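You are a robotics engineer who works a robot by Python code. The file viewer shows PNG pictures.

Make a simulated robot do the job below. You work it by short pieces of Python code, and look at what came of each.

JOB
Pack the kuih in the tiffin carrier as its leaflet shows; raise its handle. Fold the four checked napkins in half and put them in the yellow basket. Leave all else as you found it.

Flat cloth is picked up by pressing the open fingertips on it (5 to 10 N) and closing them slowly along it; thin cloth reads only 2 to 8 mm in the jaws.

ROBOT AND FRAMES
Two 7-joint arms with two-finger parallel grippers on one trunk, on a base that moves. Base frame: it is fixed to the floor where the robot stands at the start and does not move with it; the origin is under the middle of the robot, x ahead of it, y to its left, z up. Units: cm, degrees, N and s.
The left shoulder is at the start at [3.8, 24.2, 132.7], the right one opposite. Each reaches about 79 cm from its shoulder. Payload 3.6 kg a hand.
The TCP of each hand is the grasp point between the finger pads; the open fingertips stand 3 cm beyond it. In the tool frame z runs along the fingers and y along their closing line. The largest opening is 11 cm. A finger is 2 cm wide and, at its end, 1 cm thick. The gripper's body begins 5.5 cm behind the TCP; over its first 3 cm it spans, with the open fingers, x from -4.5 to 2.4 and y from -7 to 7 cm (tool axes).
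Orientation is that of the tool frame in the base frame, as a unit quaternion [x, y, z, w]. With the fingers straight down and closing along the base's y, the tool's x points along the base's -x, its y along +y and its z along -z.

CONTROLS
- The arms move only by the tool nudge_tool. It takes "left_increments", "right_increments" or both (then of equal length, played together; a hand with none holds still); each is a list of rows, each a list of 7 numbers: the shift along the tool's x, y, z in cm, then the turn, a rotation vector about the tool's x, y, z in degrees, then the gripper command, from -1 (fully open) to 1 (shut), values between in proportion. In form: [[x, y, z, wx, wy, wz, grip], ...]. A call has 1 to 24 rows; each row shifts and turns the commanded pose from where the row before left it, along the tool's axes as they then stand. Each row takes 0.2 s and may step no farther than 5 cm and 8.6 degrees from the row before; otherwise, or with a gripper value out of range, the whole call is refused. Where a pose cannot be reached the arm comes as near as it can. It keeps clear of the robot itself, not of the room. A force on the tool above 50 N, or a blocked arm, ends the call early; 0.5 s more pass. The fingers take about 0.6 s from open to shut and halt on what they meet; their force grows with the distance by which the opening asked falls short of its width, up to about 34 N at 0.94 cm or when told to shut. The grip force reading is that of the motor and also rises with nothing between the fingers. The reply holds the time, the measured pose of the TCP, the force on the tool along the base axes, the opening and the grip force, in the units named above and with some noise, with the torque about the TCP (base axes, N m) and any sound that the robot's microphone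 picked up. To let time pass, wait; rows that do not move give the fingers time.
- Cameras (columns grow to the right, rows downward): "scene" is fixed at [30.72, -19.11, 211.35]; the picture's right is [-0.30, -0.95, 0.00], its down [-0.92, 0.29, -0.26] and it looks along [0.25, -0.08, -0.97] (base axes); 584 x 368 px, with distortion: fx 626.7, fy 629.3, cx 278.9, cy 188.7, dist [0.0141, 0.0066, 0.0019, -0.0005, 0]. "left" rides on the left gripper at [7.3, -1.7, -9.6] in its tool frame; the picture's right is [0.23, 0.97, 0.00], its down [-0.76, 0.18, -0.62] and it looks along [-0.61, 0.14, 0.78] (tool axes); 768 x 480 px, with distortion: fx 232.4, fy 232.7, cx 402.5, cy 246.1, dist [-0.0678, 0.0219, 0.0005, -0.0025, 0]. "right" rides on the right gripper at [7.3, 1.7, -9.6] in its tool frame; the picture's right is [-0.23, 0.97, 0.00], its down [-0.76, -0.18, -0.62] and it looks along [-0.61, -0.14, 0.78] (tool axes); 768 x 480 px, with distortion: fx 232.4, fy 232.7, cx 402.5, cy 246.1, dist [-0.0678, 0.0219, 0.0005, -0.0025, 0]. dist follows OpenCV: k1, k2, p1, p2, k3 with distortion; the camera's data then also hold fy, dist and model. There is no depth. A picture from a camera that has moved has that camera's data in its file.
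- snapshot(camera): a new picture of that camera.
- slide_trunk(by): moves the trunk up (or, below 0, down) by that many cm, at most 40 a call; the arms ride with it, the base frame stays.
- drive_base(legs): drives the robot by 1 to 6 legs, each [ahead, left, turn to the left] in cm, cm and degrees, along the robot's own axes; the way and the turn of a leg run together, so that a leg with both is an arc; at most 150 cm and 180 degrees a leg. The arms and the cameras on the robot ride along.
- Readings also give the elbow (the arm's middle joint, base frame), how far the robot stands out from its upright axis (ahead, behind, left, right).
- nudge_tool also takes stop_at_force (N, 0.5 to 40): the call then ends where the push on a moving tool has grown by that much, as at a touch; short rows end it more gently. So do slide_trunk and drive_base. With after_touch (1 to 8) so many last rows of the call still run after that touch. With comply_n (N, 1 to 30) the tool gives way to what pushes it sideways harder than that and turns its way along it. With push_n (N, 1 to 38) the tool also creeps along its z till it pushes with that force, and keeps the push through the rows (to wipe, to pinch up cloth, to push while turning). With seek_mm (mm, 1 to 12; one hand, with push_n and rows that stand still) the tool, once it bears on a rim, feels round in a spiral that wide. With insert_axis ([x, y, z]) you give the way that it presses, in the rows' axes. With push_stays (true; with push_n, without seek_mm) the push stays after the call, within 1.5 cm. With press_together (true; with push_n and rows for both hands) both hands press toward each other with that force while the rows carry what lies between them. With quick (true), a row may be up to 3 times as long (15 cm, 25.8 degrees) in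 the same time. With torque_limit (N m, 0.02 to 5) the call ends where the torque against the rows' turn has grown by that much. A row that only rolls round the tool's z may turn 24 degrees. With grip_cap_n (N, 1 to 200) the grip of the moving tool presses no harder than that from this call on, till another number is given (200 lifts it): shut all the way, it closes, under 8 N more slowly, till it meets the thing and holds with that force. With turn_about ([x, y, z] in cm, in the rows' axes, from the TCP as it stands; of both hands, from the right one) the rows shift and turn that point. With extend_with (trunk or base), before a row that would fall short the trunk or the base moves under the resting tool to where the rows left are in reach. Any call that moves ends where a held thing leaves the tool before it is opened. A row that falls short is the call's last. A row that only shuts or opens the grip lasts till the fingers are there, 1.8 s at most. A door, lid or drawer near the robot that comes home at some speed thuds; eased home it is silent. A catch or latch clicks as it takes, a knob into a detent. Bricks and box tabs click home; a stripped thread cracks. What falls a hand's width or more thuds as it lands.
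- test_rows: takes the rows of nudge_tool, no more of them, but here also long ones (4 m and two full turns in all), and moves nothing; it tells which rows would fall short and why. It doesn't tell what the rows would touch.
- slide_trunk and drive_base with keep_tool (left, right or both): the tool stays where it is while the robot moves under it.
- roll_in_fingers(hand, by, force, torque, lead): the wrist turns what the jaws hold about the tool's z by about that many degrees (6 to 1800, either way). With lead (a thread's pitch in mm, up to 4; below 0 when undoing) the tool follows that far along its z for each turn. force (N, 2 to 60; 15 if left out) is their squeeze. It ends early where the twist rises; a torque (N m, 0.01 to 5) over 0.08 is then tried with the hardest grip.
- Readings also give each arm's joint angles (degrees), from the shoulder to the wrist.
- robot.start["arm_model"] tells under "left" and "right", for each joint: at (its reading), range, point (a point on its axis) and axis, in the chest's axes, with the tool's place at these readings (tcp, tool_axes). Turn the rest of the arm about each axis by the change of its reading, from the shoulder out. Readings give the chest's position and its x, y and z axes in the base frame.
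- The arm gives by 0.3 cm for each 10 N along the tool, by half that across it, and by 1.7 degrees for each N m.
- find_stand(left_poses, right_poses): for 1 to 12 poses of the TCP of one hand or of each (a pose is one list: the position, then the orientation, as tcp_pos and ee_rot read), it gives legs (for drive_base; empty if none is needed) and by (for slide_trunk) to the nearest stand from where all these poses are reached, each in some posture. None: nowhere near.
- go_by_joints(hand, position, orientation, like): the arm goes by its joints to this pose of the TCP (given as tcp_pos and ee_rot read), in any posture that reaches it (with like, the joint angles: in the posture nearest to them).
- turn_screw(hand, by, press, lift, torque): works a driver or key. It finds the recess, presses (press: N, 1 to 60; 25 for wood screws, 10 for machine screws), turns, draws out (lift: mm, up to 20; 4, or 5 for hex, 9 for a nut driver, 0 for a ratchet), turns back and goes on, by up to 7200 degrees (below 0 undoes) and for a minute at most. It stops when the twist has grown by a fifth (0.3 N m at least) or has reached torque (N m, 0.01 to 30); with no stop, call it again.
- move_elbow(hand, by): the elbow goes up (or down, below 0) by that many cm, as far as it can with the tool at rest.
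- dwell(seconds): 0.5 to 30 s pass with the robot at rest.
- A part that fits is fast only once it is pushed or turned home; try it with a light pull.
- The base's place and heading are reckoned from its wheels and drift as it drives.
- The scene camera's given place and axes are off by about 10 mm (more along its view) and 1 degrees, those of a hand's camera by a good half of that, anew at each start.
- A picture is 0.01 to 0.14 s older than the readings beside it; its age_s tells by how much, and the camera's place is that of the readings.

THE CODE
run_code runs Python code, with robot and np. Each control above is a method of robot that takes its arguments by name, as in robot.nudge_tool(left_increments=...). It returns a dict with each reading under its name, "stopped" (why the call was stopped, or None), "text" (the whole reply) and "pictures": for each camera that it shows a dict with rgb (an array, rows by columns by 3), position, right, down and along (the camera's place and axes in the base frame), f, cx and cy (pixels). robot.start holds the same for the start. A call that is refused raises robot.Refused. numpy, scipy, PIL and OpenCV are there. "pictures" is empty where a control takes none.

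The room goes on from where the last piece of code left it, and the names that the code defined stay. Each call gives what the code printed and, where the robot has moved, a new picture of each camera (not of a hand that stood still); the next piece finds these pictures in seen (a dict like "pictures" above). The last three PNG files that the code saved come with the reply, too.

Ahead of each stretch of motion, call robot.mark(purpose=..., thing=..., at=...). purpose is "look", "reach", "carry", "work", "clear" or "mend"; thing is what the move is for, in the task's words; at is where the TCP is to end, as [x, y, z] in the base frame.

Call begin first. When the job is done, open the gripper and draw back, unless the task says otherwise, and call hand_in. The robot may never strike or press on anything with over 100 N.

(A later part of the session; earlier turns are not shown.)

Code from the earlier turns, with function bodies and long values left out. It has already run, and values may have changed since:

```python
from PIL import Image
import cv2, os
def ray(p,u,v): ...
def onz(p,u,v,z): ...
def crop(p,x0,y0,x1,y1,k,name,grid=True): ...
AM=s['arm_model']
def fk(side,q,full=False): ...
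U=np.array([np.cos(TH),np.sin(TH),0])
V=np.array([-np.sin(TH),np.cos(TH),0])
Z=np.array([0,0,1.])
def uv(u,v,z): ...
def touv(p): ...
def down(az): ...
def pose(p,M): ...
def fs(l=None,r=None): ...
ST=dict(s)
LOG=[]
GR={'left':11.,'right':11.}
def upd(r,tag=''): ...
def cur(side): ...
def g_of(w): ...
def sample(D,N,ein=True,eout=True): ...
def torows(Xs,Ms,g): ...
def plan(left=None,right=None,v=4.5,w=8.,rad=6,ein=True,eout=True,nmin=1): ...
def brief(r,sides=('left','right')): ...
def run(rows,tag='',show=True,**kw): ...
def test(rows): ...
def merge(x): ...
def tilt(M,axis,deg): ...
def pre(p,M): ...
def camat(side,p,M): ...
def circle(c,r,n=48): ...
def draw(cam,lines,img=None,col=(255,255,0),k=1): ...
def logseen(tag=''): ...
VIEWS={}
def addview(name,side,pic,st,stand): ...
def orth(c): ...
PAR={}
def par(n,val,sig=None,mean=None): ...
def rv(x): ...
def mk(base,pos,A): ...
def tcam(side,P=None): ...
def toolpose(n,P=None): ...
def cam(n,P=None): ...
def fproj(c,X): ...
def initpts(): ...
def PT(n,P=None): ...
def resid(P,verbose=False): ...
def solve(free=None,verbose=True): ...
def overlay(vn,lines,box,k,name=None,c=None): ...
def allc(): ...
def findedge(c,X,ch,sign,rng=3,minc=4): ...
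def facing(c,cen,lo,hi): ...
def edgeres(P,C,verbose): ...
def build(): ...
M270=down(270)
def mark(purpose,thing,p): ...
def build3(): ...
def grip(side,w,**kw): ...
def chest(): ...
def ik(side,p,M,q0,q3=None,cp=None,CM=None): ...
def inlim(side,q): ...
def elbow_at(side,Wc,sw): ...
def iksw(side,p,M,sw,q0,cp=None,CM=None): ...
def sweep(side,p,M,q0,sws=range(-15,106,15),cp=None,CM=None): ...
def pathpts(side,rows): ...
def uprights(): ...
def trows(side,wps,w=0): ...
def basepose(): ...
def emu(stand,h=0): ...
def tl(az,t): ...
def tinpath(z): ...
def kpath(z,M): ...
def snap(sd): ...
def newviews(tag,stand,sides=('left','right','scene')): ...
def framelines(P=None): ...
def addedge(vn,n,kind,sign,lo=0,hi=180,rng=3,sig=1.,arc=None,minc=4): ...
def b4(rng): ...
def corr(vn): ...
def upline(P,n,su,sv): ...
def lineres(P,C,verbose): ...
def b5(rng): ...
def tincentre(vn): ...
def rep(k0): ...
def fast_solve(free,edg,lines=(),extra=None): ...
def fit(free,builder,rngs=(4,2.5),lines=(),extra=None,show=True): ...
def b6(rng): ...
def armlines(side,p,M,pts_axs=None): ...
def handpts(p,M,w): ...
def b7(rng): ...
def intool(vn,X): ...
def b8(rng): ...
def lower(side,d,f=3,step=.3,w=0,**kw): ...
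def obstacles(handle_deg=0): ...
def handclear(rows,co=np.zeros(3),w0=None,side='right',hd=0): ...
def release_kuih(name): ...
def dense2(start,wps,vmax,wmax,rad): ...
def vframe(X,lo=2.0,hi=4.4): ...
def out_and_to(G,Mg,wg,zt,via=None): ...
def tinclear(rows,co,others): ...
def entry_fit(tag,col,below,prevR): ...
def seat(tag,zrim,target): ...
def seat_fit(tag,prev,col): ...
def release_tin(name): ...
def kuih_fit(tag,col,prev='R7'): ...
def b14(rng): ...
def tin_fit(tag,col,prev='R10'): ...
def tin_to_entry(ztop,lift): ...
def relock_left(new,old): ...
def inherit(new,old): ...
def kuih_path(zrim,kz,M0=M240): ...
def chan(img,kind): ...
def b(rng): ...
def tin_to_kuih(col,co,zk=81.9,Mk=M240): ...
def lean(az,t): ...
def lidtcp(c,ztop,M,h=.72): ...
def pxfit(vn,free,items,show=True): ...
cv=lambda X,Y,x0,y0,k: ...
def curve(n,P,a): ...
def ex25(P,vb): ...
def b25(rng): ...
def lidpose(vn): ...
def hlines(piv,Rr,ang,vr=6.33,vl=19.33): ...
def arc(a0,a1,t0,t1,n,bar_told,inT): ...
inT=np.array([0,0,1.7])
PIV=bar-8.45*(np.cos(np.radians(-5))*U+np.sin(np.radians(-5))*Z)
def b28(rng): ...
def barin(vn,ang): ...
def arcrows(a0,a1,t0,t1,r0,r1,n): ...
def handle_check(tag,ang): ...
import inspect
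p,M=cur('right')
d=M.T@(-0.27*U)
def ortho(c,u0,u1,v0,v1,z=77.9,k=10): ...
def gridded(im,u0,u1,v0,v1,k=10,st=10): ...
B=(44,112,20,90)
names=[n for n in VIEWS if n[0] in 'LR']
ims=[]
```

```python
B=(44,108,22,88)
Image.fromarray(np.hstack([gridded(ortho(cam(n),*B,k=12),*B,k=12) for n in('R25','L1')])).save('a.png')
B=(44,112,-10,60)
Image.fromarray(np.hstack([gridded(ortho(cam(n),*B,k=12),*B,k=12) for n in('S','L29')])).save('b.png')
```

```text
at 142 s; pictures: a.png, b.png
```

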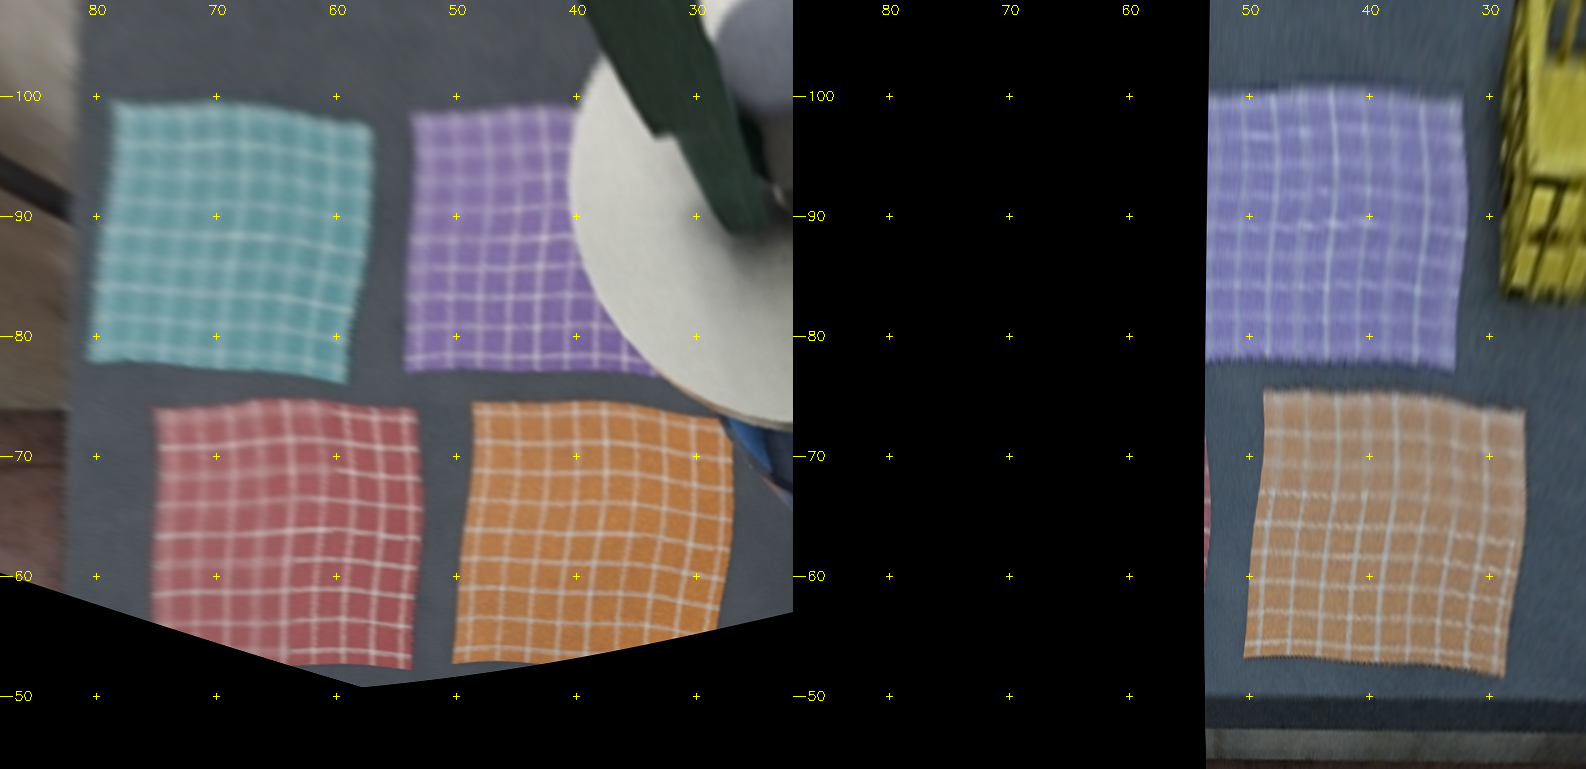

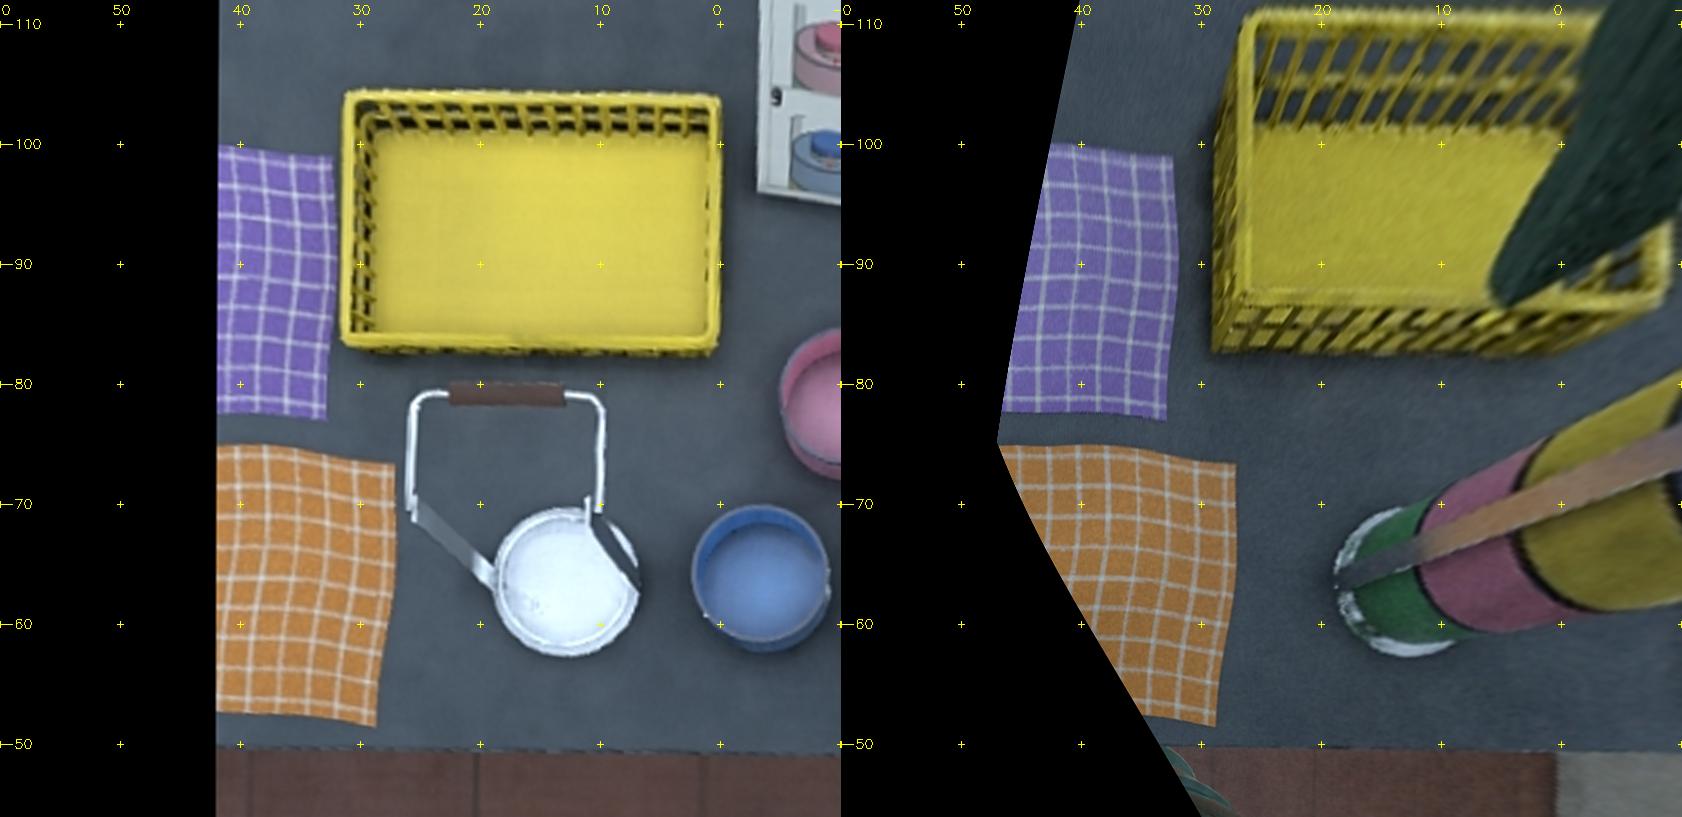

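```python
for k,v in ST.items():
    if k not in('arm_model',): print(k,':',v)
for sd in('left','right'):
    print(sd,{k:np.round(v,2).tolist() for k,v in AM[sd].items()})
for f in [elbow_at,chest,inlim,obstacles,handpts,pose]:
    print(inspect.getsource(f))
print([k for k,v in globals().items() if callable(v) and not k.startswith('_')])
```

```text
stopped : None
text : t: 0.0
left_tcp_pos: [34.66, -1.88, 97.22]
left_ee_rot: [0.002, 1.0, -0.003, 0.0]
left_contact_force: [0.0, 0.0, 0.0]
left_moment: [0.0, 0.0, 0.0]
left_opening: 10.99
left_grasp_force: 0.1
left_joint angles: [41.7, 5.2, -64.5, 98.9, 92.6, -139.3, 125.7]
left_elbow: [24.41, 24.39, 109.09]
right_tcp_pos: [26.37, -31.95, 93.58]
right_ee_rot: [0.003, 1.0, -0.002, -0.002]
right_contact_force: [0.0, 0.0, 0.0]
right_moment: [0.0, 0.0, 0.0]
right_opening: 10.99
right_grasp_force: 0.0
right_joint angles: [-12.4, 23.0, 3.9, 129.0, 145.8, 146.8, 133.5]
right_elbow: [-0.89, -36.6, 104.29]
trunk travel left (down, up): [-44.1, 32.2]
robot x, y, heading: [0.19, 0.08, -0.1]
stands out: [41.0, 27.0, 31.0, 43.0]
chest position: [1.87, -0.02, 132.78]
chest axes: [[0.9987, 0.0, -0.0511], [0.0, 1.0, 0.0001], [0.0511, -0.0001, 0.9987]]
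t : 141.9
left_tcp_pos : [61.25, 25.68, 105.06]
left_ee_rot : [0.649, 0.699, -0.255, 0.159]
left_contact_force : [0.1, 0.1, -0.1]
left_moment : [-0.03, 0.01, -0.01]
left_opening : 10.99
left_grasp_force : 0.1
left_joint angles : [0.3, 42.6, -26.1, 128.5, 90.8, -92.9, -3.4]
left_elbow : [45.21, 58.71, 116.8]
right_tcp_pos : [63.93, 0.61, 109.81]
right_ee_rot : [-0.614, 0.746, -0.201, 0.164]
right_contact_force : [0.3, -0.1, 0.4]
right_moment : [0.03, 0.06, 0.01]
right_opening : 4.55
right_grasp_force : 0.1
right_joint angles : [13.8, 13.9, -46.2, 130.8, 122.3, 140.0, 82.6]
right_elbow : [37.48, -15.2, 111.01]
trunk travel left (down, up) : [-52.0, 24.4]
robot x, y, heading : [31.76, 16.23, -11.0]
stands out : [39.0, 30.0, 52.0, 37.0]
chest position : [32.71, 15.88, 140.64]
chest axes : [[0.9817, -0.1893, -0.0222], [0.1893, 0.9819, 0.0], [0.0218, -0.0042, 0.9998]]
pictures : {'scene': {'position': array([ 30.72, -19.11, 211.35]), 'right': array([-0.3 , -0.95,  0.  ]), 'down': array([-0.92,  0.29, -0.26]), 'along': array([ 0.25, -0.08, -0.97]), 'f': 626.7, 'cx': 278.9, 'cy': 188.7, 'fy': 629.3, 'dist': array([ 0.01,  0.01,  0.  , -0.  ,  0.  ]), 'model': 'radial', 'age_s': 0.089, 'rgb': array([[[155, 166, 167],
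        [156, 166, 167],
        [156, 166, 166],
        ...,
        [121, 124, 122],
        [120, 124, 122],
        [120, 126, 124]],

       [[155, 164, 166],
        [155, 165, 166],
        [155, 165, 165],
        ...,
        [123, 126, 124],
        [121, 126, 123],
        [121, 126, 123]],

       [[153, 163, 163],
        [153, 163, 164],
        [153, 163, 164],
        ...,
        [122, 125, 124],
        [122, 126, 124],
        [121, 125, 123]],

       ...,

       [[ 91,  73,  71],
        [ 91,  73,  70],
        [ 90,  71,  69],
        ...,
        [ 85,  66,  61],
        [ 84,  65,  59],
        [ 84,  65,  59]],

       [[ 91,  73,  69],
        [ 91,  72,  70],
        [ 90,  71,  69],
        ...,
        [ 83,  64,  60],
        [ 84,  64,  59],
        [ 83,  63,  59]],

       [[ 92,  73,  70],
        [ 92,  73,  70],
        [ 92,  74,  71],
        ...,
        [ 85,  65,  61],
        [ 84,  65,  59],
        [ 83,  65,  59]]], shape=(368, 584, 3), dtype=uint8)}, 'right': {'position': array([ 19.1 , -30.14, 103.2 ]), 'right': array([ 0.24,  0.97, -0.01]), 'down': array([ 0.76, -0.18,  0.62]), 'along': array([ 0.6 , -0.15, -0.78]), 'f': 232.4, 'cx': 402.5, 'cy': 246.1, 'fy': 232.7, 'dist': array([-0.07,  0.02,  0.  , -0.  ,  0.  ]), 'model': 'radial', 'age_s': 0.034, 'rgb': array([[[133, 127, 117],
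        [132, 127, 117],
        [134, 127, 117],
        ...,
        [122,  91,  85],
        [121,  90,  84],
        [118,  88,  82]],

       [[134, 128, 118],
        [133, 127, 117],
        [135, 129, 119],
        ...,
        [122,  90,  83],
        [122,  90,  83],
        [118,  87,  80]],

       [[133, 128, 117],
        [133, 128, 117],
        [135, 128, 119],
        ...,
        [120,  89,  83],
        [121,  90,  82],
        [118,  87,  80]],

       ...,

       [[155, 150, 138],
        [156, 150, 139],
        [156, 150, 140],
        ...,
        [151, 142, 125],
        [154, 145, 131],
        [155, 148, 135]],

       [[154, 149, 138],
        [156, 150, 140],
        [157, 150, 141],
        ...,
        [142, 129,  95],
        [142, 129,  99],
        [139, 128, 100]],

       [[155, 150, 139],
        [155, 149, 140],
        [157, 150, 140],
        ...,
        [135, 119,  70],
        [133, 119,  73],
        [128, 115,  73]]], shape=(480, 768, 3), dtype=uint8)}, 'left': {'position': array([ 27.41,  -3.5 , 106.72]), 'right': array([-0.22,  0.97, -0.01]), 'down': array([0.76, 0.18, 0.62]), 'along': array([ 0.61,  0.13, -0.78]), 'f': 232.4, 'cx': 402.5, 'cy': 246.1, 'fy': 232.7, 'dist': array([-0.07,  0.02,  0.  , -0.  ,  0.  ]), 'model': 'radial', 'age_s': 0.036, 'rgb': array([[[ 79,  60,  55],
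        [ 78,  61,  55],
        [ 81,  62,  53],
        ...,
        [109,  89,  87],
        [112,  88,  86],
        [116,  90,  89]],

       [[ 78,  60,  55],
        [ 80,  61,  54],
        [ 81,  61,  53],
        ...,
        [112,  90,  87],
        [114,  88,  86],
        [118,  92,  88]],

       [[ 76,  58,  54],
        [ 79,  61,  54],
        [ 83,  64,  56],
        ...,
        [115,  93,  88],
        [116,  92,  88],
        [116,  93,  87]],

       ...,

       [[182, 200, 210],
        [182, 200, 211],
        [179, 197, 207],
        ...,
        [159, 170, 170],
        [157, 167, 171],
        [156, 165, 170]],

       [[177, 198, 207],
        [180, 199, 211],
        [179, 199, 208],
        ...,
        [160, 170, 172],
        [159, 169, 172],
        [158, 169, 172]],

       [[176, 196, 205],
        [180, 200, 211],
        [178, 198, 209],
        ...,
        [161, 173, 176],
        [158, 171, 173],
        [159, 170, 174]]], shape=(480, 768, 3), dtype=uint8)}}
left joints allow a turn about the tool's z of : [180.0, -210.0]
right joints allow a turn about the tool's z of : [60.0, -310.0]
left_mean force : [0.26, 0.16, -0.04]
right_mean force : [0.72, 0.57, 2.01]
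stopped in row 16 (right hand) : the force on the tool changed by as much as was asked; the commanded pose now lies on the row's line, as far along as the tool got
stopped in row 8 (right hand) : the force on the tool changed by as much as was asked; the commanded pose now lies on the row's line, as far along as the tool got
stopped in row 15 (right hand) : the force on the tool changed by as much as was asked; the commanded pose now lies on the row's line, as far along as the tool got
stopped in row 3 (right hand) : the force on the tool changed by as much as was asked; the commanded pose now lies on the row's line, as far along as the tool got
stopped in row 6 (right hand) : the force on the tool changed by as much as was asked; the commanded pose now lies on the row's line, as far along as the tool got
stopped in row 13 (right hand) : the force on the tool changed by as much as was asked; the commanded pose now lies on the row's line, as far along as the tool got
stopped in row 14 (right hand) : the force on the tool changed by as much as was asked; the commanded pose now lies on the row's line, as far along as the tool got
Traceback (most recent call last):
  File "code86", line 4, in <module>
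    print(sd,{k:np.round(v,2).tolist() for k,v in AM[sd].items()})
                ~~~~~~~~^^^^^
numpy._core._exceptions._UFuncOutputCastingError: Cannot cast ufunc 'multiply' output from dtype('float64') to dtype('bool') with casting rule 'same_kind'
at 142 s; pictures: none, as the robot has not moved
```

```python
def swivel(side,q):
    P,Mm,pts,axs=fk(side,q,True);Wc=P-19*Mm[:,2];S_=np.array(AM[side]['point'][1]);n=(Wc-S_)/np.linalg.norm(Wc-S_)
    e1=-Z+n*n[2];e1/=np.linalg.norm(e1);e2=np.cross(n,e1)*(-1 if side=='right' else 1);d=pts[3]-S_
    return np.degrees(np.arctan2(d@e2,d@e1)),Wc
last=None
for L_ in LOG:
    st=L_['st']
    if 'right_joint angles' not in st: continue
    key=(tuple(np.round(st['left_joint angles'])),tuple(np.round(st['right_joint angles'])))
    if key==last: continue
    s=L_['tag']+' t%s'%st.get('t')
    for i,sd in enumerate(('left','right')):
        if last is None or key[i]!=last[i]:
            sw,W=swivel(sd,st[sd+'_joint angles']);s+=f" | {sd[0]} sw {sw:.0f} W{np.round(W)} q{np.round(st[sd+'_joint angles']).astype(int)}"
    last=key;print(s,'ch',np.round(st['chest position'],1),np.round(np.degrees(np.arcsin(st['chest axes'][0][2])),1))
```

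```text
start t0.0 | l sw 42 W[ 34.  -2. -15.] q[  42    5  -64   99   93 -139  126] | r sw 30 W[ 26. -32. -19.] q[-12  23   4 129 146 147 134] ch [  1.9  -0.  132.8] -2.9
pre t3.1 | l sw 71 W[ 25.  46. -11.] q[ -32   60   28  124  129 -103  -26] | r sw 43 W[ 36. -41. -10.] q[ 12  43   1 111 163 153  54] ch [  1.9   0.  132.7] -2.9
stand t6.5 | r sw 43 W[ 36. -41. -10.] q[ 12  43   1 111 163 153  55] ch [ 30.9  -4.  132.8] -2.9
3 t8.5 | l sw 71 W[ 25.  46. -11.] q[ -32   59   28  124  129 -103  -26] | r sw -10 W[ 45. -48. -29.] q[ 35  13  32  48 143  99  27] ch [ 30.9  -4.  132.8] -2.9
4 t16.1 | l sw 56 W[ 26.  26. -11.] q[ 11  49 -26 140 102 -98  12] | r sw 9 W[ 27. -31. -20.] q[ -8   6  11 125 125 152  21] ch [ 33.8  15.7 132.8] -2.9
5 t18.4 | r sw -10 W[ 24.  -9. -25.] q[-11  -2 -29 117 123 132  68] ch [ 33.7  15.7 132.8] -2.9
6 t22.4 | r sw -5 W[ 29.  -9. -29.] q[ -2  -3 -26 100 134 119  75] ch [ 33.7  15.7 132.8] -2.9
7 t26.3 | r sw 9 W[ 28. -40. -30.] q[ -6   4  26 102 148 117  57] ch [ 33.7  15.7 132.8] -2.9
8 t30.7 | r sw -3 W[ 27.  -9. -23.] q[ -3  -1 -29 115 121 142  93] ch [ 33.7  15.7 132.8] -2.9
9 t32.5 | r sw -1 W[ 35.  -9. -27.] q[  7  -4 -24  95 135 124 101] ch [ 33.8  15.7 132.8] -2.9
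10 t39.6 | l sw 56 W[ 26.  26. -11.] q[ 11  49 -26 140 102 -99  12] | r sw 1 W[ 43. -33. -29.] q[ 19   4  10  76 144 113  42] ch [ 33.8  15.7 132.7] -3.0
11 t43.6 | l sw 56 W[ 26.  26. -11.] q[ 11  49 -26 140 102 -98  12] | r sw -8 W[ 23.  -9. -22.] q[-10  -1 -30 121 116 143  60] ch [ 33.7  15.7 132.7] -2.9
12 t47.4 | r sw -3 W[ 29.  -9. -25.] q[ -1  -2 -27 109 126 134  66] ch [ 33.7  15.7 132.7] -2.9
13 t51.7 | r sw 5 W[ 36. -38. -29.] q[  7   7  18  89 146 116  63] ch [ 33.8  15.7 132.7] -3.0
14 t58.7 | l sw 56 W[ 26.  26. -11.] q[ 11  49 -26 140 102 -99  12] | r sw 0 W[ 34.  -9. -23.] q[  8  -4 -25 101 128 136  93] ch [ 33.7  15.7 132.6] -2.9
15 t64.3 | r sw -11 W[ 45. -50. -28.] q[ 37  15  34  45 142  97  26] ch [ 33.8  15.7 132.6] -3.0
16 t70.9 | l sw 51 W[ 27.  26. -20.] q[  0  43 -26 128  91 -93  -4] | r sw -10 W[ 24.  -9. -26.] q[-11  -2 -29 114 124 131  69] ch [ 32.7  15.9 140.7] -1.2
18 t74.7 | r sw -3 W[ 30.  -9. -29.] q[ -2  -2 -27 102 134 124  73] ch [ 32.7  15.9 140.7] -1.2
19 t79.2 | r sw -14 W[ 35. -46. -39.] q[ 20   6  44  55 146  86  55] ch [ 32.7  15.9 140.7] -1.3
20 t91.7 | r sw -0 W[ 29. -26. -38.] q[ -6   0   3  88 151  96  58] ch [ 32.7  15.9 140.7] -1.3
21 t95.2 | r sw -1 W[ 24.  -9. -22.] q[ -6   3 -34 122 115 152  60] ch [ 32.7  15.9 140.7] -1.2
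22 t98.9 | r sw -3 W[ 29.  -9. -24.] q[ -1  -3 -26 110 123 140  62] ch [ 32.7  15.9 140.6] -1.3
23 t103.6 | r sw -7 W[ 27. -47. -39.] q[  7   1  47  73 148  94  46] ch [ 32.7  15.9 140.6] -1.3
24 t117.9 | r sw -45 W[ 27. -58. -40.] q[ 31  15  88  42 150  53 120] ch [ 32.7  15.9 140.6] -1.3
25 t124.0 | r sw -3 W[ 27. -12. -16.] q[ -1  -3 -23 126 130 130 129] ch [ 32.7  15.9 140.6] -1.3
26 t127.2 | l sw 51 W[ 27.  26. -19.] q[  0  43 -26 129  91 -93  -3] | r sw -4 W[ 28. -12. -21.] q[ -4  -2 -22 119 140 113 139] ch [ 32.7  15.9 140.6] -1.3
27 t132.1 | l sw 51 W[ 27.  26. -19.] q[  0  43 -26 128  91 -93  -4] | r sw 18 W[ 43.  -9. -20.] q[ 28   2 -31  86 145 137  72] ch [ 32.7  15.9 140.6] -1.3
28 t137.6 | l sw 51 W[ 27.  26. -19.] q[  0  43 -26 128  91 -93  -3] | r sw 22 W[ 34.  -9. -14.] q[ 23   9 -38 113 134 141  76] ch [ 32.8  15.9 140.6] -1.3
29 t140.8 | l sw 51 W[ 27.  26. -19.] q[  0  43 -26 128  91 -93  -4] | r sw 22 W[ 25.  -9. -14.] q[ 14  14 -46 130 122 140  82] ch [ 32.7  15.9 140.6] -1.3
30 t141.9 | l sw 51 W[ 27.  26. -19.] q[  0  43 -26 128  91 -93  -3] | r sw 22 W[ 24.  -9. -14.] q[ 14  14 -46 131 122 140  83] ch [ 32.7  15.9 140.6] -1.3
at 142 s; pictures: none, as the robot has not moved
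```

```python
def cdist(X):
    "distance of uv points to the carrier with its handle up"
    X=np.atleast_2d(X);r_=np.hypot(X[:,0]-63.5,X[:,1]-12.85)
    d1=np.hypot(np.maximum(r_-6.6,0),np.maximum(X[:,2]-101,0))
    d2=np.sqrt(np.maximum(np.abs(X[:,0]-63.5)-.8,0)**2+np.maximum(np.abs(X[:,1]-12.85)-6.8,0)**2+np.maximum(X[:,2]-109.2,0)**2)
    return np.minimum(d1,d2)
def tuv(X): X=np.atleast_2d(X);return np.stack([X@U,X@V,X[:,2]],1)
def chest_at(u,v,h,hd=0):
    pit=np.interp(h,[-20,0,8],[6.9,2.9,1.3]);Q=rv([0,0,-11.2+hd])
    return uv(u,v,132.7+h)+Q@np.array([np.interp(h,[-20,0,8],[4,1.9,1.]),0,0]),Q@rv([0,pit,0])
def hp(side,p,M,w):
    X=handpts(np.zeros(3),np.eye(3),w)
    if side=='left': X=X*[1,-1,1]
    return p+X@M.T
def armclear(side,q,cp,CM,w=5):
    P,Mm,pts,axs=fk(side,q,True);S_=cp+CM@pts[1];E=cp+CM@pts[3];W=cp+CM@(P-19*Mm[:,2]);t=np.linspace(0,1,25)[:,None]
    return (cdist(tuv(S_+(E-S_)*t)).min()-5.2, cdist(tuv(E+(W-E)*t)).min()-4.5, cdist(tuv(hp(side,cp+CM@P,CM@Mm,w))).min()),touv(E)
def sweep2(side,p,M,q0,stand,sws=range(-15,91,15),w=5):
    cp,CM=chest_at(*stand)
    for sw in sws:
        q=iksw(side,p,M,sw,q0,cp,CM)
        if q is None: print('  sw',sw,'none');continue
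        q0=q;c,E=armclear(side,q,cp,CM,w)
        print('  sw',sw,np.round(q).astype(int),'margin %.0f'%inlim(side,q),'elbow',np.round(E),'clear upper/fore/hand',np.round(c,1))
M90=down(90)
qRa=np.array([0,5,-20,110,130,130,70.]);qRb=np.array([10,30,-20,110,-90,-100,-100.]);qL=np.array([10,40,-26,110,90,-100,0.])
def tipto(u,v,z,M): return uv(u,v,z)-3*M[:,2]
for name,u,v,z,t,stand in [('orange',63.3,31.1,77.8,0,(28,38.6,-5)),('far',88,35.6,77.8,0,(36,43,-5)),('basket end',88,7.3,80,25,(36,14,-5)),('basket top',96,7.3,92,10,(36,14,-5))]:
    M=tilt(M270,V,-t)
    for nm,q0 in(('a',qRa),('b',qRb)):
        print(name,'right branch',nm);sweep2('right',tipto(u,v,z,M),M,q0,stand)
    M=tilt(M90,V,-t);print(name,'left');sweep2('left',tipto(u,v+15,z,M),M,qL,stand)
```

```text
margin 4 elbow [ 62.  24. 106.] clear upper/fore/hand [-0.5  0.2 18.2]
  sw 30 [ 47  -3 -41  45 175  99  90] margin -11 elbow [ 63.  22. 106.] clear upper/fore/hand [-2.6 -1.8 18.2]
  sw 45 [  51    1  -55   45 -171   95   97] margin -7 elbow [ 64.  21. 107.] clear upper/fore/hand [-4.1 -3.3 18.2]
  sw 60 [  56    3  -69   45 -156   89  104] margin 8 elbow [ 66.  20. 109.] clear upper/fore/hand [-4.5 -3.2 18.2]
  sw 75 [  61    5  -83   45 -140   83  110] margin 24 elbow [ 67.  19. 111.] clear upper/fore/hand [-2.4 -1.4 18.2]
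  sw 90 [  67    5  -98   45 -125   76  114] margin 28 elbow [ 68.  19. 113.] clear upper/fore/hand [-0.2  0.8 18.2]
far right branch b
  sw -15 [  41  -18    0   45   17 -101  -46] margin 5 elbow [ 61.  29. 106.] clear upper/fore/hand [ 3.8  4.7 18.2]
  sw 0 [  42  -13  -14   45   30 -102  -39] margin 10 elbow [ 61.  26. 105.] clear upper/fore/hand [ 1.7  2.4 18.2]
  sw 15 [  44   -8  -27   45   43 -101  -34] margin 15 elbow [ 62.  24. 106.] clear upper/fore/hand [-0.5  0.2 18.2]
  sw 30 [ 47  -3 -41  45  55 -99 -29] margin 20 elbow [ 63.  22. 106.] clear upper/fore/hand [-2.6 -1.8 18.2]
  sw 45 [ 51   1 -55  45  66 -95 -26] margin 24 elbow [ 64.  21. 107.] clear upper/fore/hand [-4.1 -3.3 18.2]
  sw 60 [ 56   3 -69  45  77 -89 -24] margin 26 elbow [ 66.  20. 109.] clear upper/fore/hand [-4.5 -3.2 18.2]
  sw 75 [ 61   5 -83  45  87 -83 -23] margin 28 elbow [ 67.  19. 111.] clear upper/fore/hand [-2.4 -1.4 18.2]
  sw 90 [ 67   5 -98  45  98 -76 -23] margin 28 elbow [ 68.  19. 113.] clear upper/fore/hand [-0.2  0.8 18.2]
far left
  sw -15 [  41  -18    0   46   17 -101  -46] margin 5 elbow [ 60.  58. 106.] clear upper/fore/hand [32.7 31.3 33.6]
  sw 0 [  41  -13  -14   46   31 -102  -39] margin 10 elbow [ 61.  60. 105.] clear upper/fore/hand [34.9 32.4 33.6]
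  sw 15 [  43   -7  -27   46   43 -102  -34] margin 16 elbow [ 62.  62. 105.] clear upper/fore/hand [37.1 33.3 33.6]
  sw 30 [ 47  -3 -41  46  55 -99 -29] margin 20 elbow [ 63.  64. 106.] clear upper/fore/hand [39.  33.7 33.6]
  sw 45 [ 51   1 -55  46  67 -95 -26] margin 24 elbow [ 64.  65. 107.] clear upper/fore/hand [40.5 33.9 33.6]
  sw 60 [ 56   4 -69  46  77 -89 -24] margin 27 elbow [ 66.  66. 109.] clear upper/fore/hand [41.6 33.9 33.6]
  sw 75 [ 61   5 -83  46  87 -83 -23] margin 28 elbow [ 67.  67. 111.] clear upper/fore/hand [42.3 33.9 33.6]
  sw 90 [ 67   5 -98  46  98 -76 -23] margin 28 elbow [ 68.  67. 113.] clear upper/fore/hand [42.4 33.9 33.6]
basket end right branch a
  sw -15 [ 19 -18 -10  78 135  85  80] margin 5 elbow [ 51.  -0. 100.] clear upper/fore/hand [ 6.4 -2.   5.2]
  sw 0 [ 21  -9 -22  78 142  88  88] margin 14 elbow [52. -4. 99.] clear upper/fore/hand [8.7 0.  5.2]
  sw 15 [ 26  -1 -33  78 151  90  97] margin 13 elbow [ 54.  -8. 100.] clear upper/fore/hand [11.1  1.7  5.2]
  sw 30 [ 31   6 -46  78 160  90 108] margin 4 elbow [ 57. -11. 101.] clear upper/fore/hand [13.2  2.9  5.2]
  sw 45 [ 39  12 -59  78 169  87 118] margin -5 elbow [ 59. -14. 103.] clear upper/fore/hand [15.1  3.9  5.2]
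  sw 60 [ 47  15 -73  78 179  83 130] margin -15 elbow [ 62. -16. 106.] clear upper/fore/hand [16.   4.5  5.2]
  sw 75 [  56   17  -87   78 -171   78  141] margin -7 elbow [ 65. -16. 109.] clear upper/fore/hand [16.5  4.8  5.2]
  sw 90 [  66   16 -102   78 -161   71  152] margin 3 elbow [ 67. -16. 113.] clear upper/fore/hand [16.7  5.   5.2]
basket end right branch b
  sw -15 [ 19 -18 -10  78   5 -85 -51] margin 5 elbow [ 51.  -0. 100.] clear upper/fore/hand [ 6.4 -2.   5.2]
  sw 0 [ 21  -9 -22  78  14 -88 -40] margin 14 elbow [52. -4. 99.] clear upper/fore/hand [8.7 0.  5.2]
  sw 15 [ 26  -1 -33  78  24 -90 -29] margin 22 elbow [ 54.  -8. 100.] clear upper/fore/hand [11.1  1.7  5.2]
  sw 30 [ 31   6 -46  78  33 -90 -20] margin 29 elbow [ 57. -11. 101.] clear upper/fore/hand [13.2  2.9  5.2]
  sw 45 [ 39  12 -59  78  40 -87 -10] margin 35 elbow [ 59. -14. 103.] clear upper/fore/hand [15.1  3.9  5.2]
  sw 60 [ 47  15 -73  78  47 -83  -2] margin 38 elbow [ 62. -16. 106.] clear upper/fore/hand [16.   4.5  5.2]
  sw 75 [ 56  17 -87  78  53 -78   5] margin 40 elbow [ 65. -16. 109.] clear upper/fore/hand [16.5  4.8  5.2]
  sw 90 [  66   16 -102   78   58  -71   12] margin 39 elbow [ 67. -16. 113.] clear upper/fore/hand [16.7  5.   5.2]
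basket end left
  sw -15 [ 18 -17  -9  80   6 -86 -53] margin 6 elbow [50. 29. 99.] clear upper/fore/hand [8.7 1.3 6.9]
  sw 0 [ 20  -8 -20  80  15 -89 -42] margin 15 elbow [52. 33. 99.] clear upper/fore/hand [11.4  3.3  6.9]
  sw 15 [ 25   0 -32  80  25 -90 -31] margin 23 elbow [54. 37. 99.] clear upper/fore/hand [14.1  4.7  6.9]
  sw 30 [ 30   8 -44  80  33 -90 -21] margin 31 elbow [ 56.  40. 101.] clear upper/fore/hand [16.5  5.8  6.9]
  sw 45 [ 37  14 -57  80  41 -87 -12] margin 37 elbow [ 59.  43. 103.] clear upper/fore/hand [18.5  6.4  6.9]
  sw 60 [ 46  18 -71  80  47 -83  -4] margin 41 elbow [ 62.  45. 106.] clear upper/fore/hand [19.4  6.7  6.9]
  sw 75 [ 56  19 -86  80  53 -77   4] margin 42 elbow [ 64.  46. 109.] clear upper/fore/hand [19.8  6.8  6.9]
  sw 90 [  65   19 -101   80   57  -70   11] margin 42 elbow [ 67.  46. 113.] clear upper/fore/hand [20.   6.8  6.9]
basket top right branch a
  sw -15 [ 52 -21   3  52 125 113  64] margin 2 elbow [ 64.   1. 110.] clear upper/fore/hand [ 0.   0.6 18.8]
  sw 0 [ 53 -15 -11  52 138 114  70] margin 8 elbow [ 65.  -2. 110.] clear upper/fore/hand [ 2.6  3.1 18.8]
  sw 15 [ 55  -9 -24  52 152 114  77] margin 12 elbow [ 66.  -4. 110.] clear upper/fore/hand [ 5.3  5.6 18.8]
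  sw 30 [ 58  -3 -37  52 167 111  85] margin -3 elbow [ 67.  -7. 111.] clear upper/fore/hand [ 7.9  8.1 18.8]
  sw 45 [  62    1  -51   52 -178  106   93] margin -14 elbow [ 68.  -9. 113.] clear upper/fore/hand [10.3 10.3 18.8]
  sw 60 [  68    5  -65   52 -162  100  101] margin 2 elbow [ 69. -10. 115.] clear upper/fore/hand [12.5 12.2 18.8]
  sw 75 [  74    7  -79   52 -146   93  108] margin 18 elbow [ 70. -11. 117.] clear upper/fore/hand [14.3 13.8 18.8]
  sw 90 [  80    7  -93   52 -130   84  114] margin 30 elbow [ 71. -11. 120.] clear upper/fore/hand [15.7 15.1 18.8]
basket top right branch b
  sw -15 [  52  -21    3   52   19 -113  -42] margin 2 elbow [ 64.   1. 110.] clear upper/fore/hand [ 0.   0.6 18.8]
  sw 0 [  53  -15  -11   52   33 -114  -35] margin 8 elbow [ 65.  -2. 110.] clear upper/fore/hand [ 2.6  3.1 18.8]
  sw 15 [  55   -9  -24   52   47 -114  -28] margin 14 elbow [ 66.  -4. 110.] clear upper/fore/hand [ 5.3  5.6 18.8]
  sw 30 [  58   -3  -37   52   59 -111  -23] margin 20 elbow [ 67.  -7. 111.] clear upper/fore/hand [ 7.9  8.1 18.8]
  sw 45 [  62    1  -51   52   70 -106  -19] margin 24 elbow [ 68.  -9. 113.] clear upper/fore/hand [10.3 10.3 18.8]
  sw 60 [  68    5  -65   52   80 -100  -17] margin 28 elbow [ 69. -10. 115.] clear upper/fore/hand [12.5 12.2 18.8]
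  sw 75 [ 74   7 -79  52  90 -93 -16] margin 30 elbow [ 70. -11. 117.] clear upper/fore/hand [14.3 13.8 18.8]
  sw 90 [ 80   7 -93  52  99 -84 -17] margin 30 elbow [ 71. -11. 120.] clear upper/fore/hand [15.7 15.1 18.8]
basket top left
  sw -15 [  51  -20    3   55   20 -114  -43] margin 3 elbow [ 64.  28. 110.] clear upper/fore/hand [ 2.9  3.4 19.6]
  sw 0 [  52  -13  -10   55   35 -116  -35] margin 10 elbow [ 65.  30. 109.] clear upper/fore/hand [ 5.6  6.  19.6]
  sw 15 [  54   -7  -23   55   48 -116  -28] margin 16 elbow [ 66.  33. 110.] clear upper/fore/hand [ 8.5  8.6 19.6]
  sw 30 [  57   -1  -37   55   60 -113  -23] margin 22 elbow [ 67.  36. 111.] clear upper/fore/hand [11.2 11.  19.6]
  sw 45 [  62    4  -50   55   71 -108  -19] margin 27 elbow [ 68.  38. 112.] clear upper/fore/hand [13.6 13.1 19.6]
  sw 60 [  67    7  -64   55   81 -101  -17] margin 30 elbow [ 69.  39. 115.] clear upper/fore/hand [15.7 14.9 19.6]
  sw 75 [ 74   9 -79  55  90 -93 -17] margin 32 elbow [ 70.  40. 117.] clear upper/fore/hand [17.4 16.3 19.6]
  sw 90 [ 80  10 -93  55  99 -84 -17] margin 33 elbow [ 71.  41. 120.] clear upper/fore/hand [18.7 17.4 19.6]
at 142 s; pictures: none, as the robot has not moved
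```

```python
for n,fn in (('L0','a.png'),('R9','b.png'),('L1','c.png')):
    Image.fromarray(VIEWS[n]['pic']['rgb']).resize((1536,960),Image.BICUBIC).save(fn)
print([k for k in PAR if k.startswith('P') or 'leg' in k.lower()][:80])
```

```text
['Po1', 'Po2', 'Po3', 'Pp1', 'Pp2', 'Ptc', 'Pknob', 'Pkgc', 'Pkyc', 'PleafR', 'PleafL', 'Pbk_nl', 'Pbk_fl', 'Pbk_nr', 'PupL', 'PupR', 'Pgrip']
at 142 s; pictures: a.png, b.png, c.png
```

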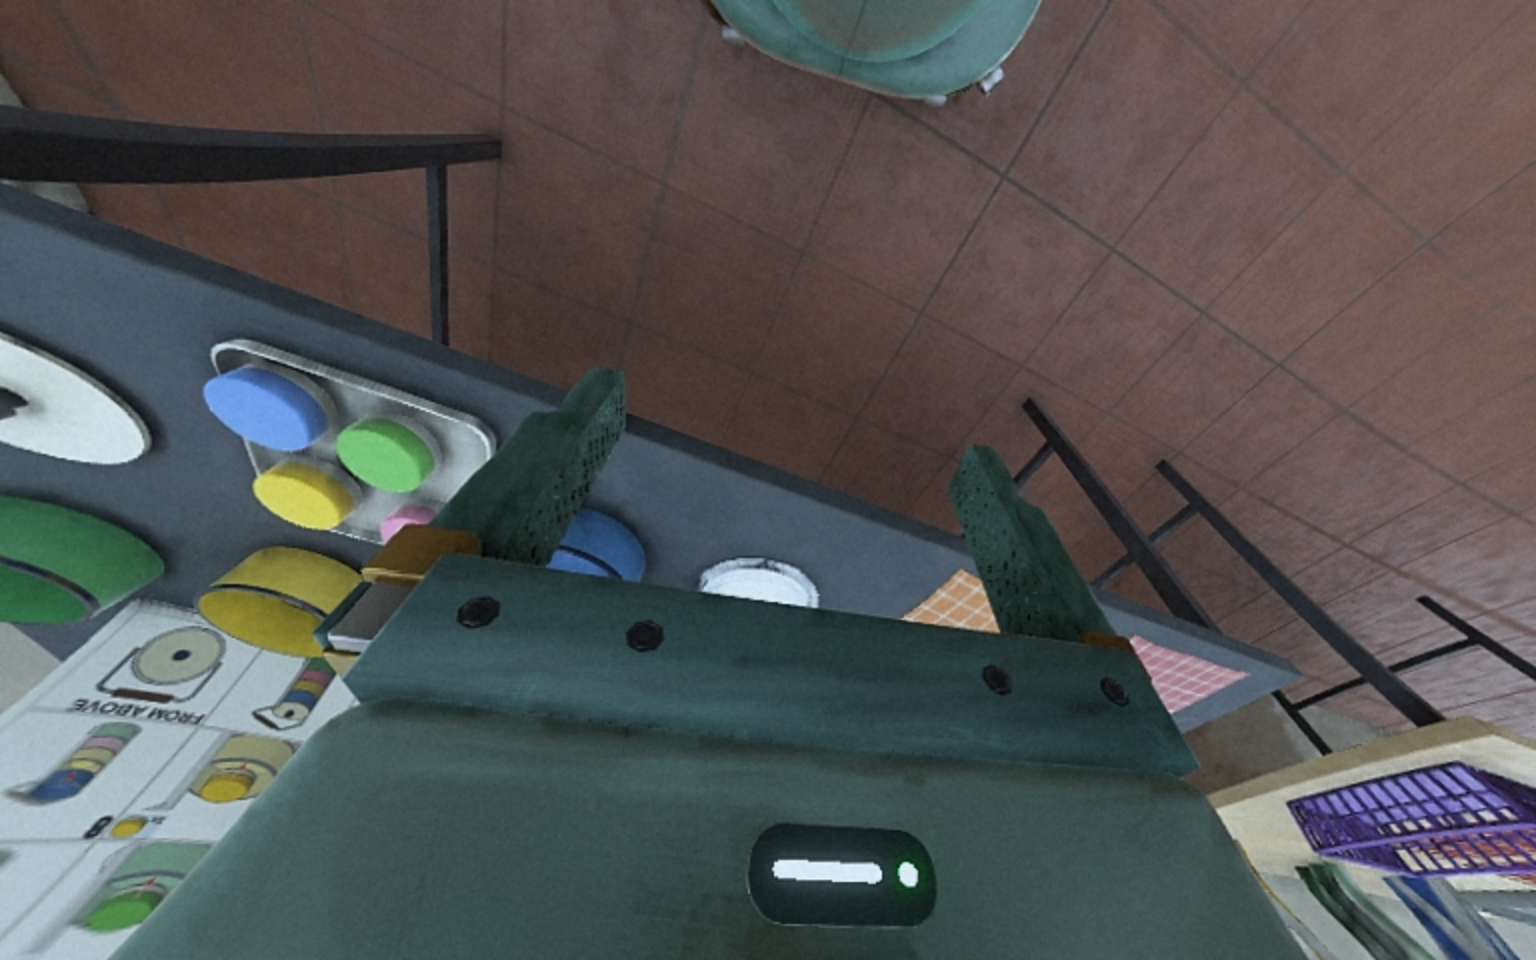

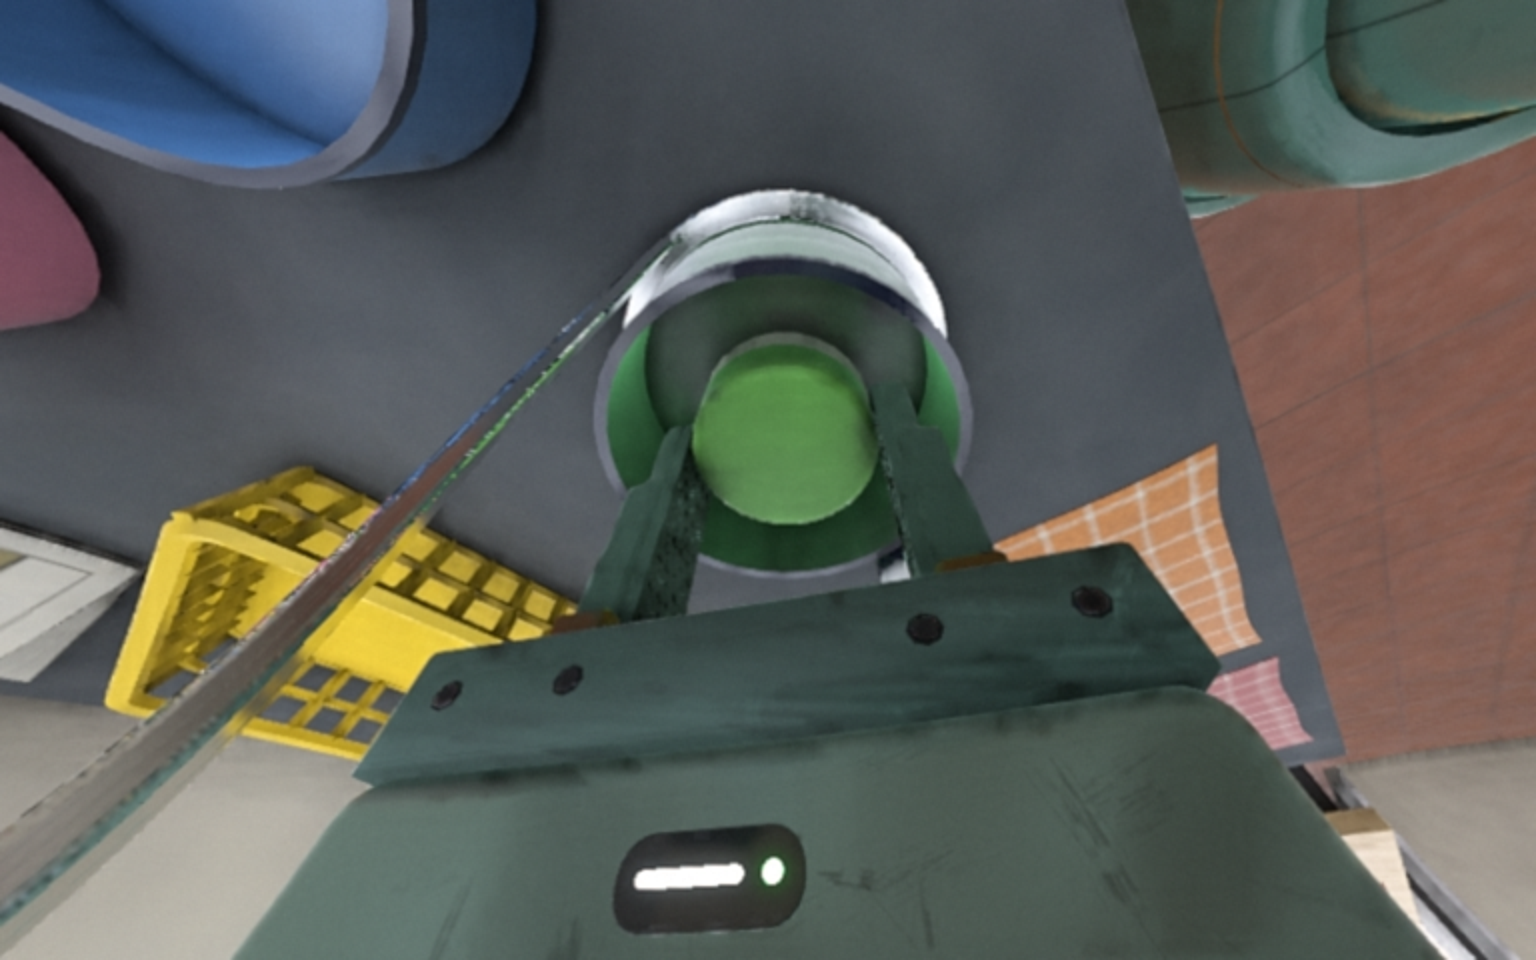

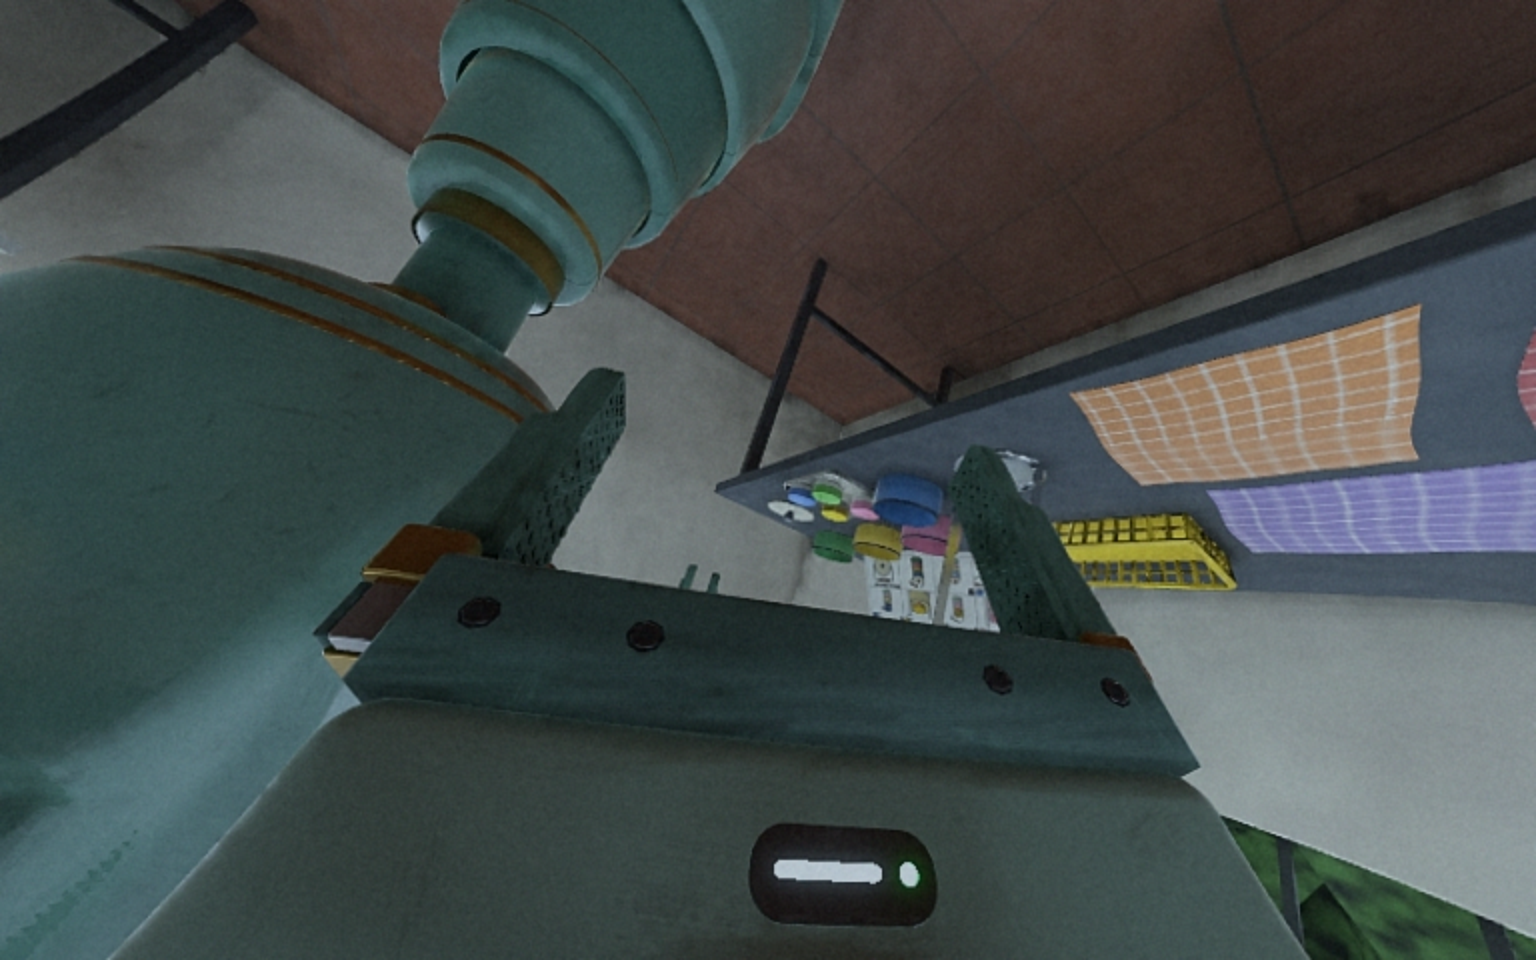

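```python
c=cam('L0')
for nm,px in dict(legR=(500,150),legL=(1028,402),leg2=(1162,464),leg3=(1422,599)).items():
    print(nm,touv(onz(c,px[0]/2,px[1]/2,0)))
for z in(5,10,15):
    print('base z',z,[np.round(onz(c,x/2,y/2,z)[:2],1).tolist() for x,y in[(712,0),(730,40),(780,62),(840,82),(900,97),(935,104),(990,90),(1020,45),(1040,0)]])
# where the leg meets the table top in that view
for nm,px in dict(legLtop=(1200,618),leg2top=(1430,720)).items():
    o,d=ray(c,px[0]/2,px[1]/2);print(nm,[touv(o+d*(z-o[2])/d[2]) for z in(50,60,65,70)])
c=cam('L1');print('legR',touv(onz(c,822/2,262/2,0)),touv(onz(c,947/2,368/2,0)))
# probe the room with find_stand: both hands on the napkins' midlines
for nm,(u,v) in dict(orange=(63.3,38.6),red=(63.5,64.3),purple=(88.2,43.1),teal=(88,68.7)).items():
    print(nm,fs([pose(uv(u,v+7.5,80.8),M90)],[pose(uv(u,v-7.5,80.8),M270)]))
print('basket',fs([pose(uv(u,22.3,z),M90) for u,z in((96,92),(88,83))],[pose(uv(u,7.3,z),M270) for u,z in((96,92),(88,83))]))
```

```text
legR [ 53.61 -49.69   0.  ]
legL [55.29 78.08  0.  ]
leg2 [ 54.06 128.48   0.  ]
leg3 [ 56.71 278.03   0.  ]
base z 5 [[14.7, -20.8], [18.7, -17.5], [19.5, -9.1], [19.8, 1.2], [19.3, 11.7], [18.8, 18.0], [14.7, 26.4], [8.3, 28.7], [3.0, 29.2]]
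base z 10 [[15.4, -20.0], [19.1, -16.8], [19.9, -8.8], [20.1, 1.0], [19.7, 11.0], [19.2, 16.9], [15.3, 25.0], [9.3, 27.1], [4.2, 27.6]]
base z 15 [[16.0, -19.1], [19.6, -16.1], [20.3, -8.6], [20.5, 0.8], [20.1, 10.3], [19.6, 15.9], [16.0, 23.5], [10.2, 25.5], [5.4, 26.0]]
legLtop [array([ 66.49, 112.21,  50.  ]), array([59.67, 92.87, 60.  ]), array([56.26, 83.19, 65.  ]), array([52.84, 73.52, 70.  ])]
leg2top [array([ 72.4 , 215.48,  50.  ]), array([ 64.54, 177.96,  60.  ]), array([ 60.61, 159.2 ,  65.  ]), array([ 56.67, 140.45,  70.  ])]
legR [ 54.36 -50.84   0.  ] [114.24 -52.08  -0.  ]
orange legs: [] by: -20.0
red legs: [[7.5, 22.5, 0.0]] by: -20.0
purple legs: [[7.5, 22.5, 0.0]] by: -30.0
teal legs: [[7.5, 30.0, 0.0], [0.0, 0.0, 15.0]] by: -30.0
basket legs: [[7.5, 7.5, 0.0], [0.0, 0.0, -15.0]] by: -30.0
at 142 s; pictures: scene
```

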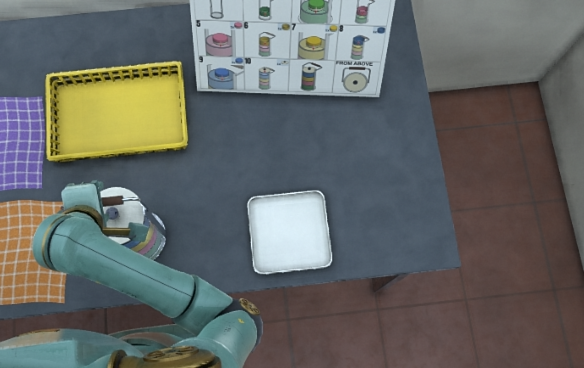

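```python
B=(49,77,25,52)
im=ortho(cam('L29'),*B,k=32);Image.fromarray(gridded(im,*B,k=32,st=5)).save('a.png')
crop(VIEWS['L29']['pic'],390,0,768,220,4,'b.png',grid=False)
```

```text
at 142 s; pictures: a.png, b.png
```

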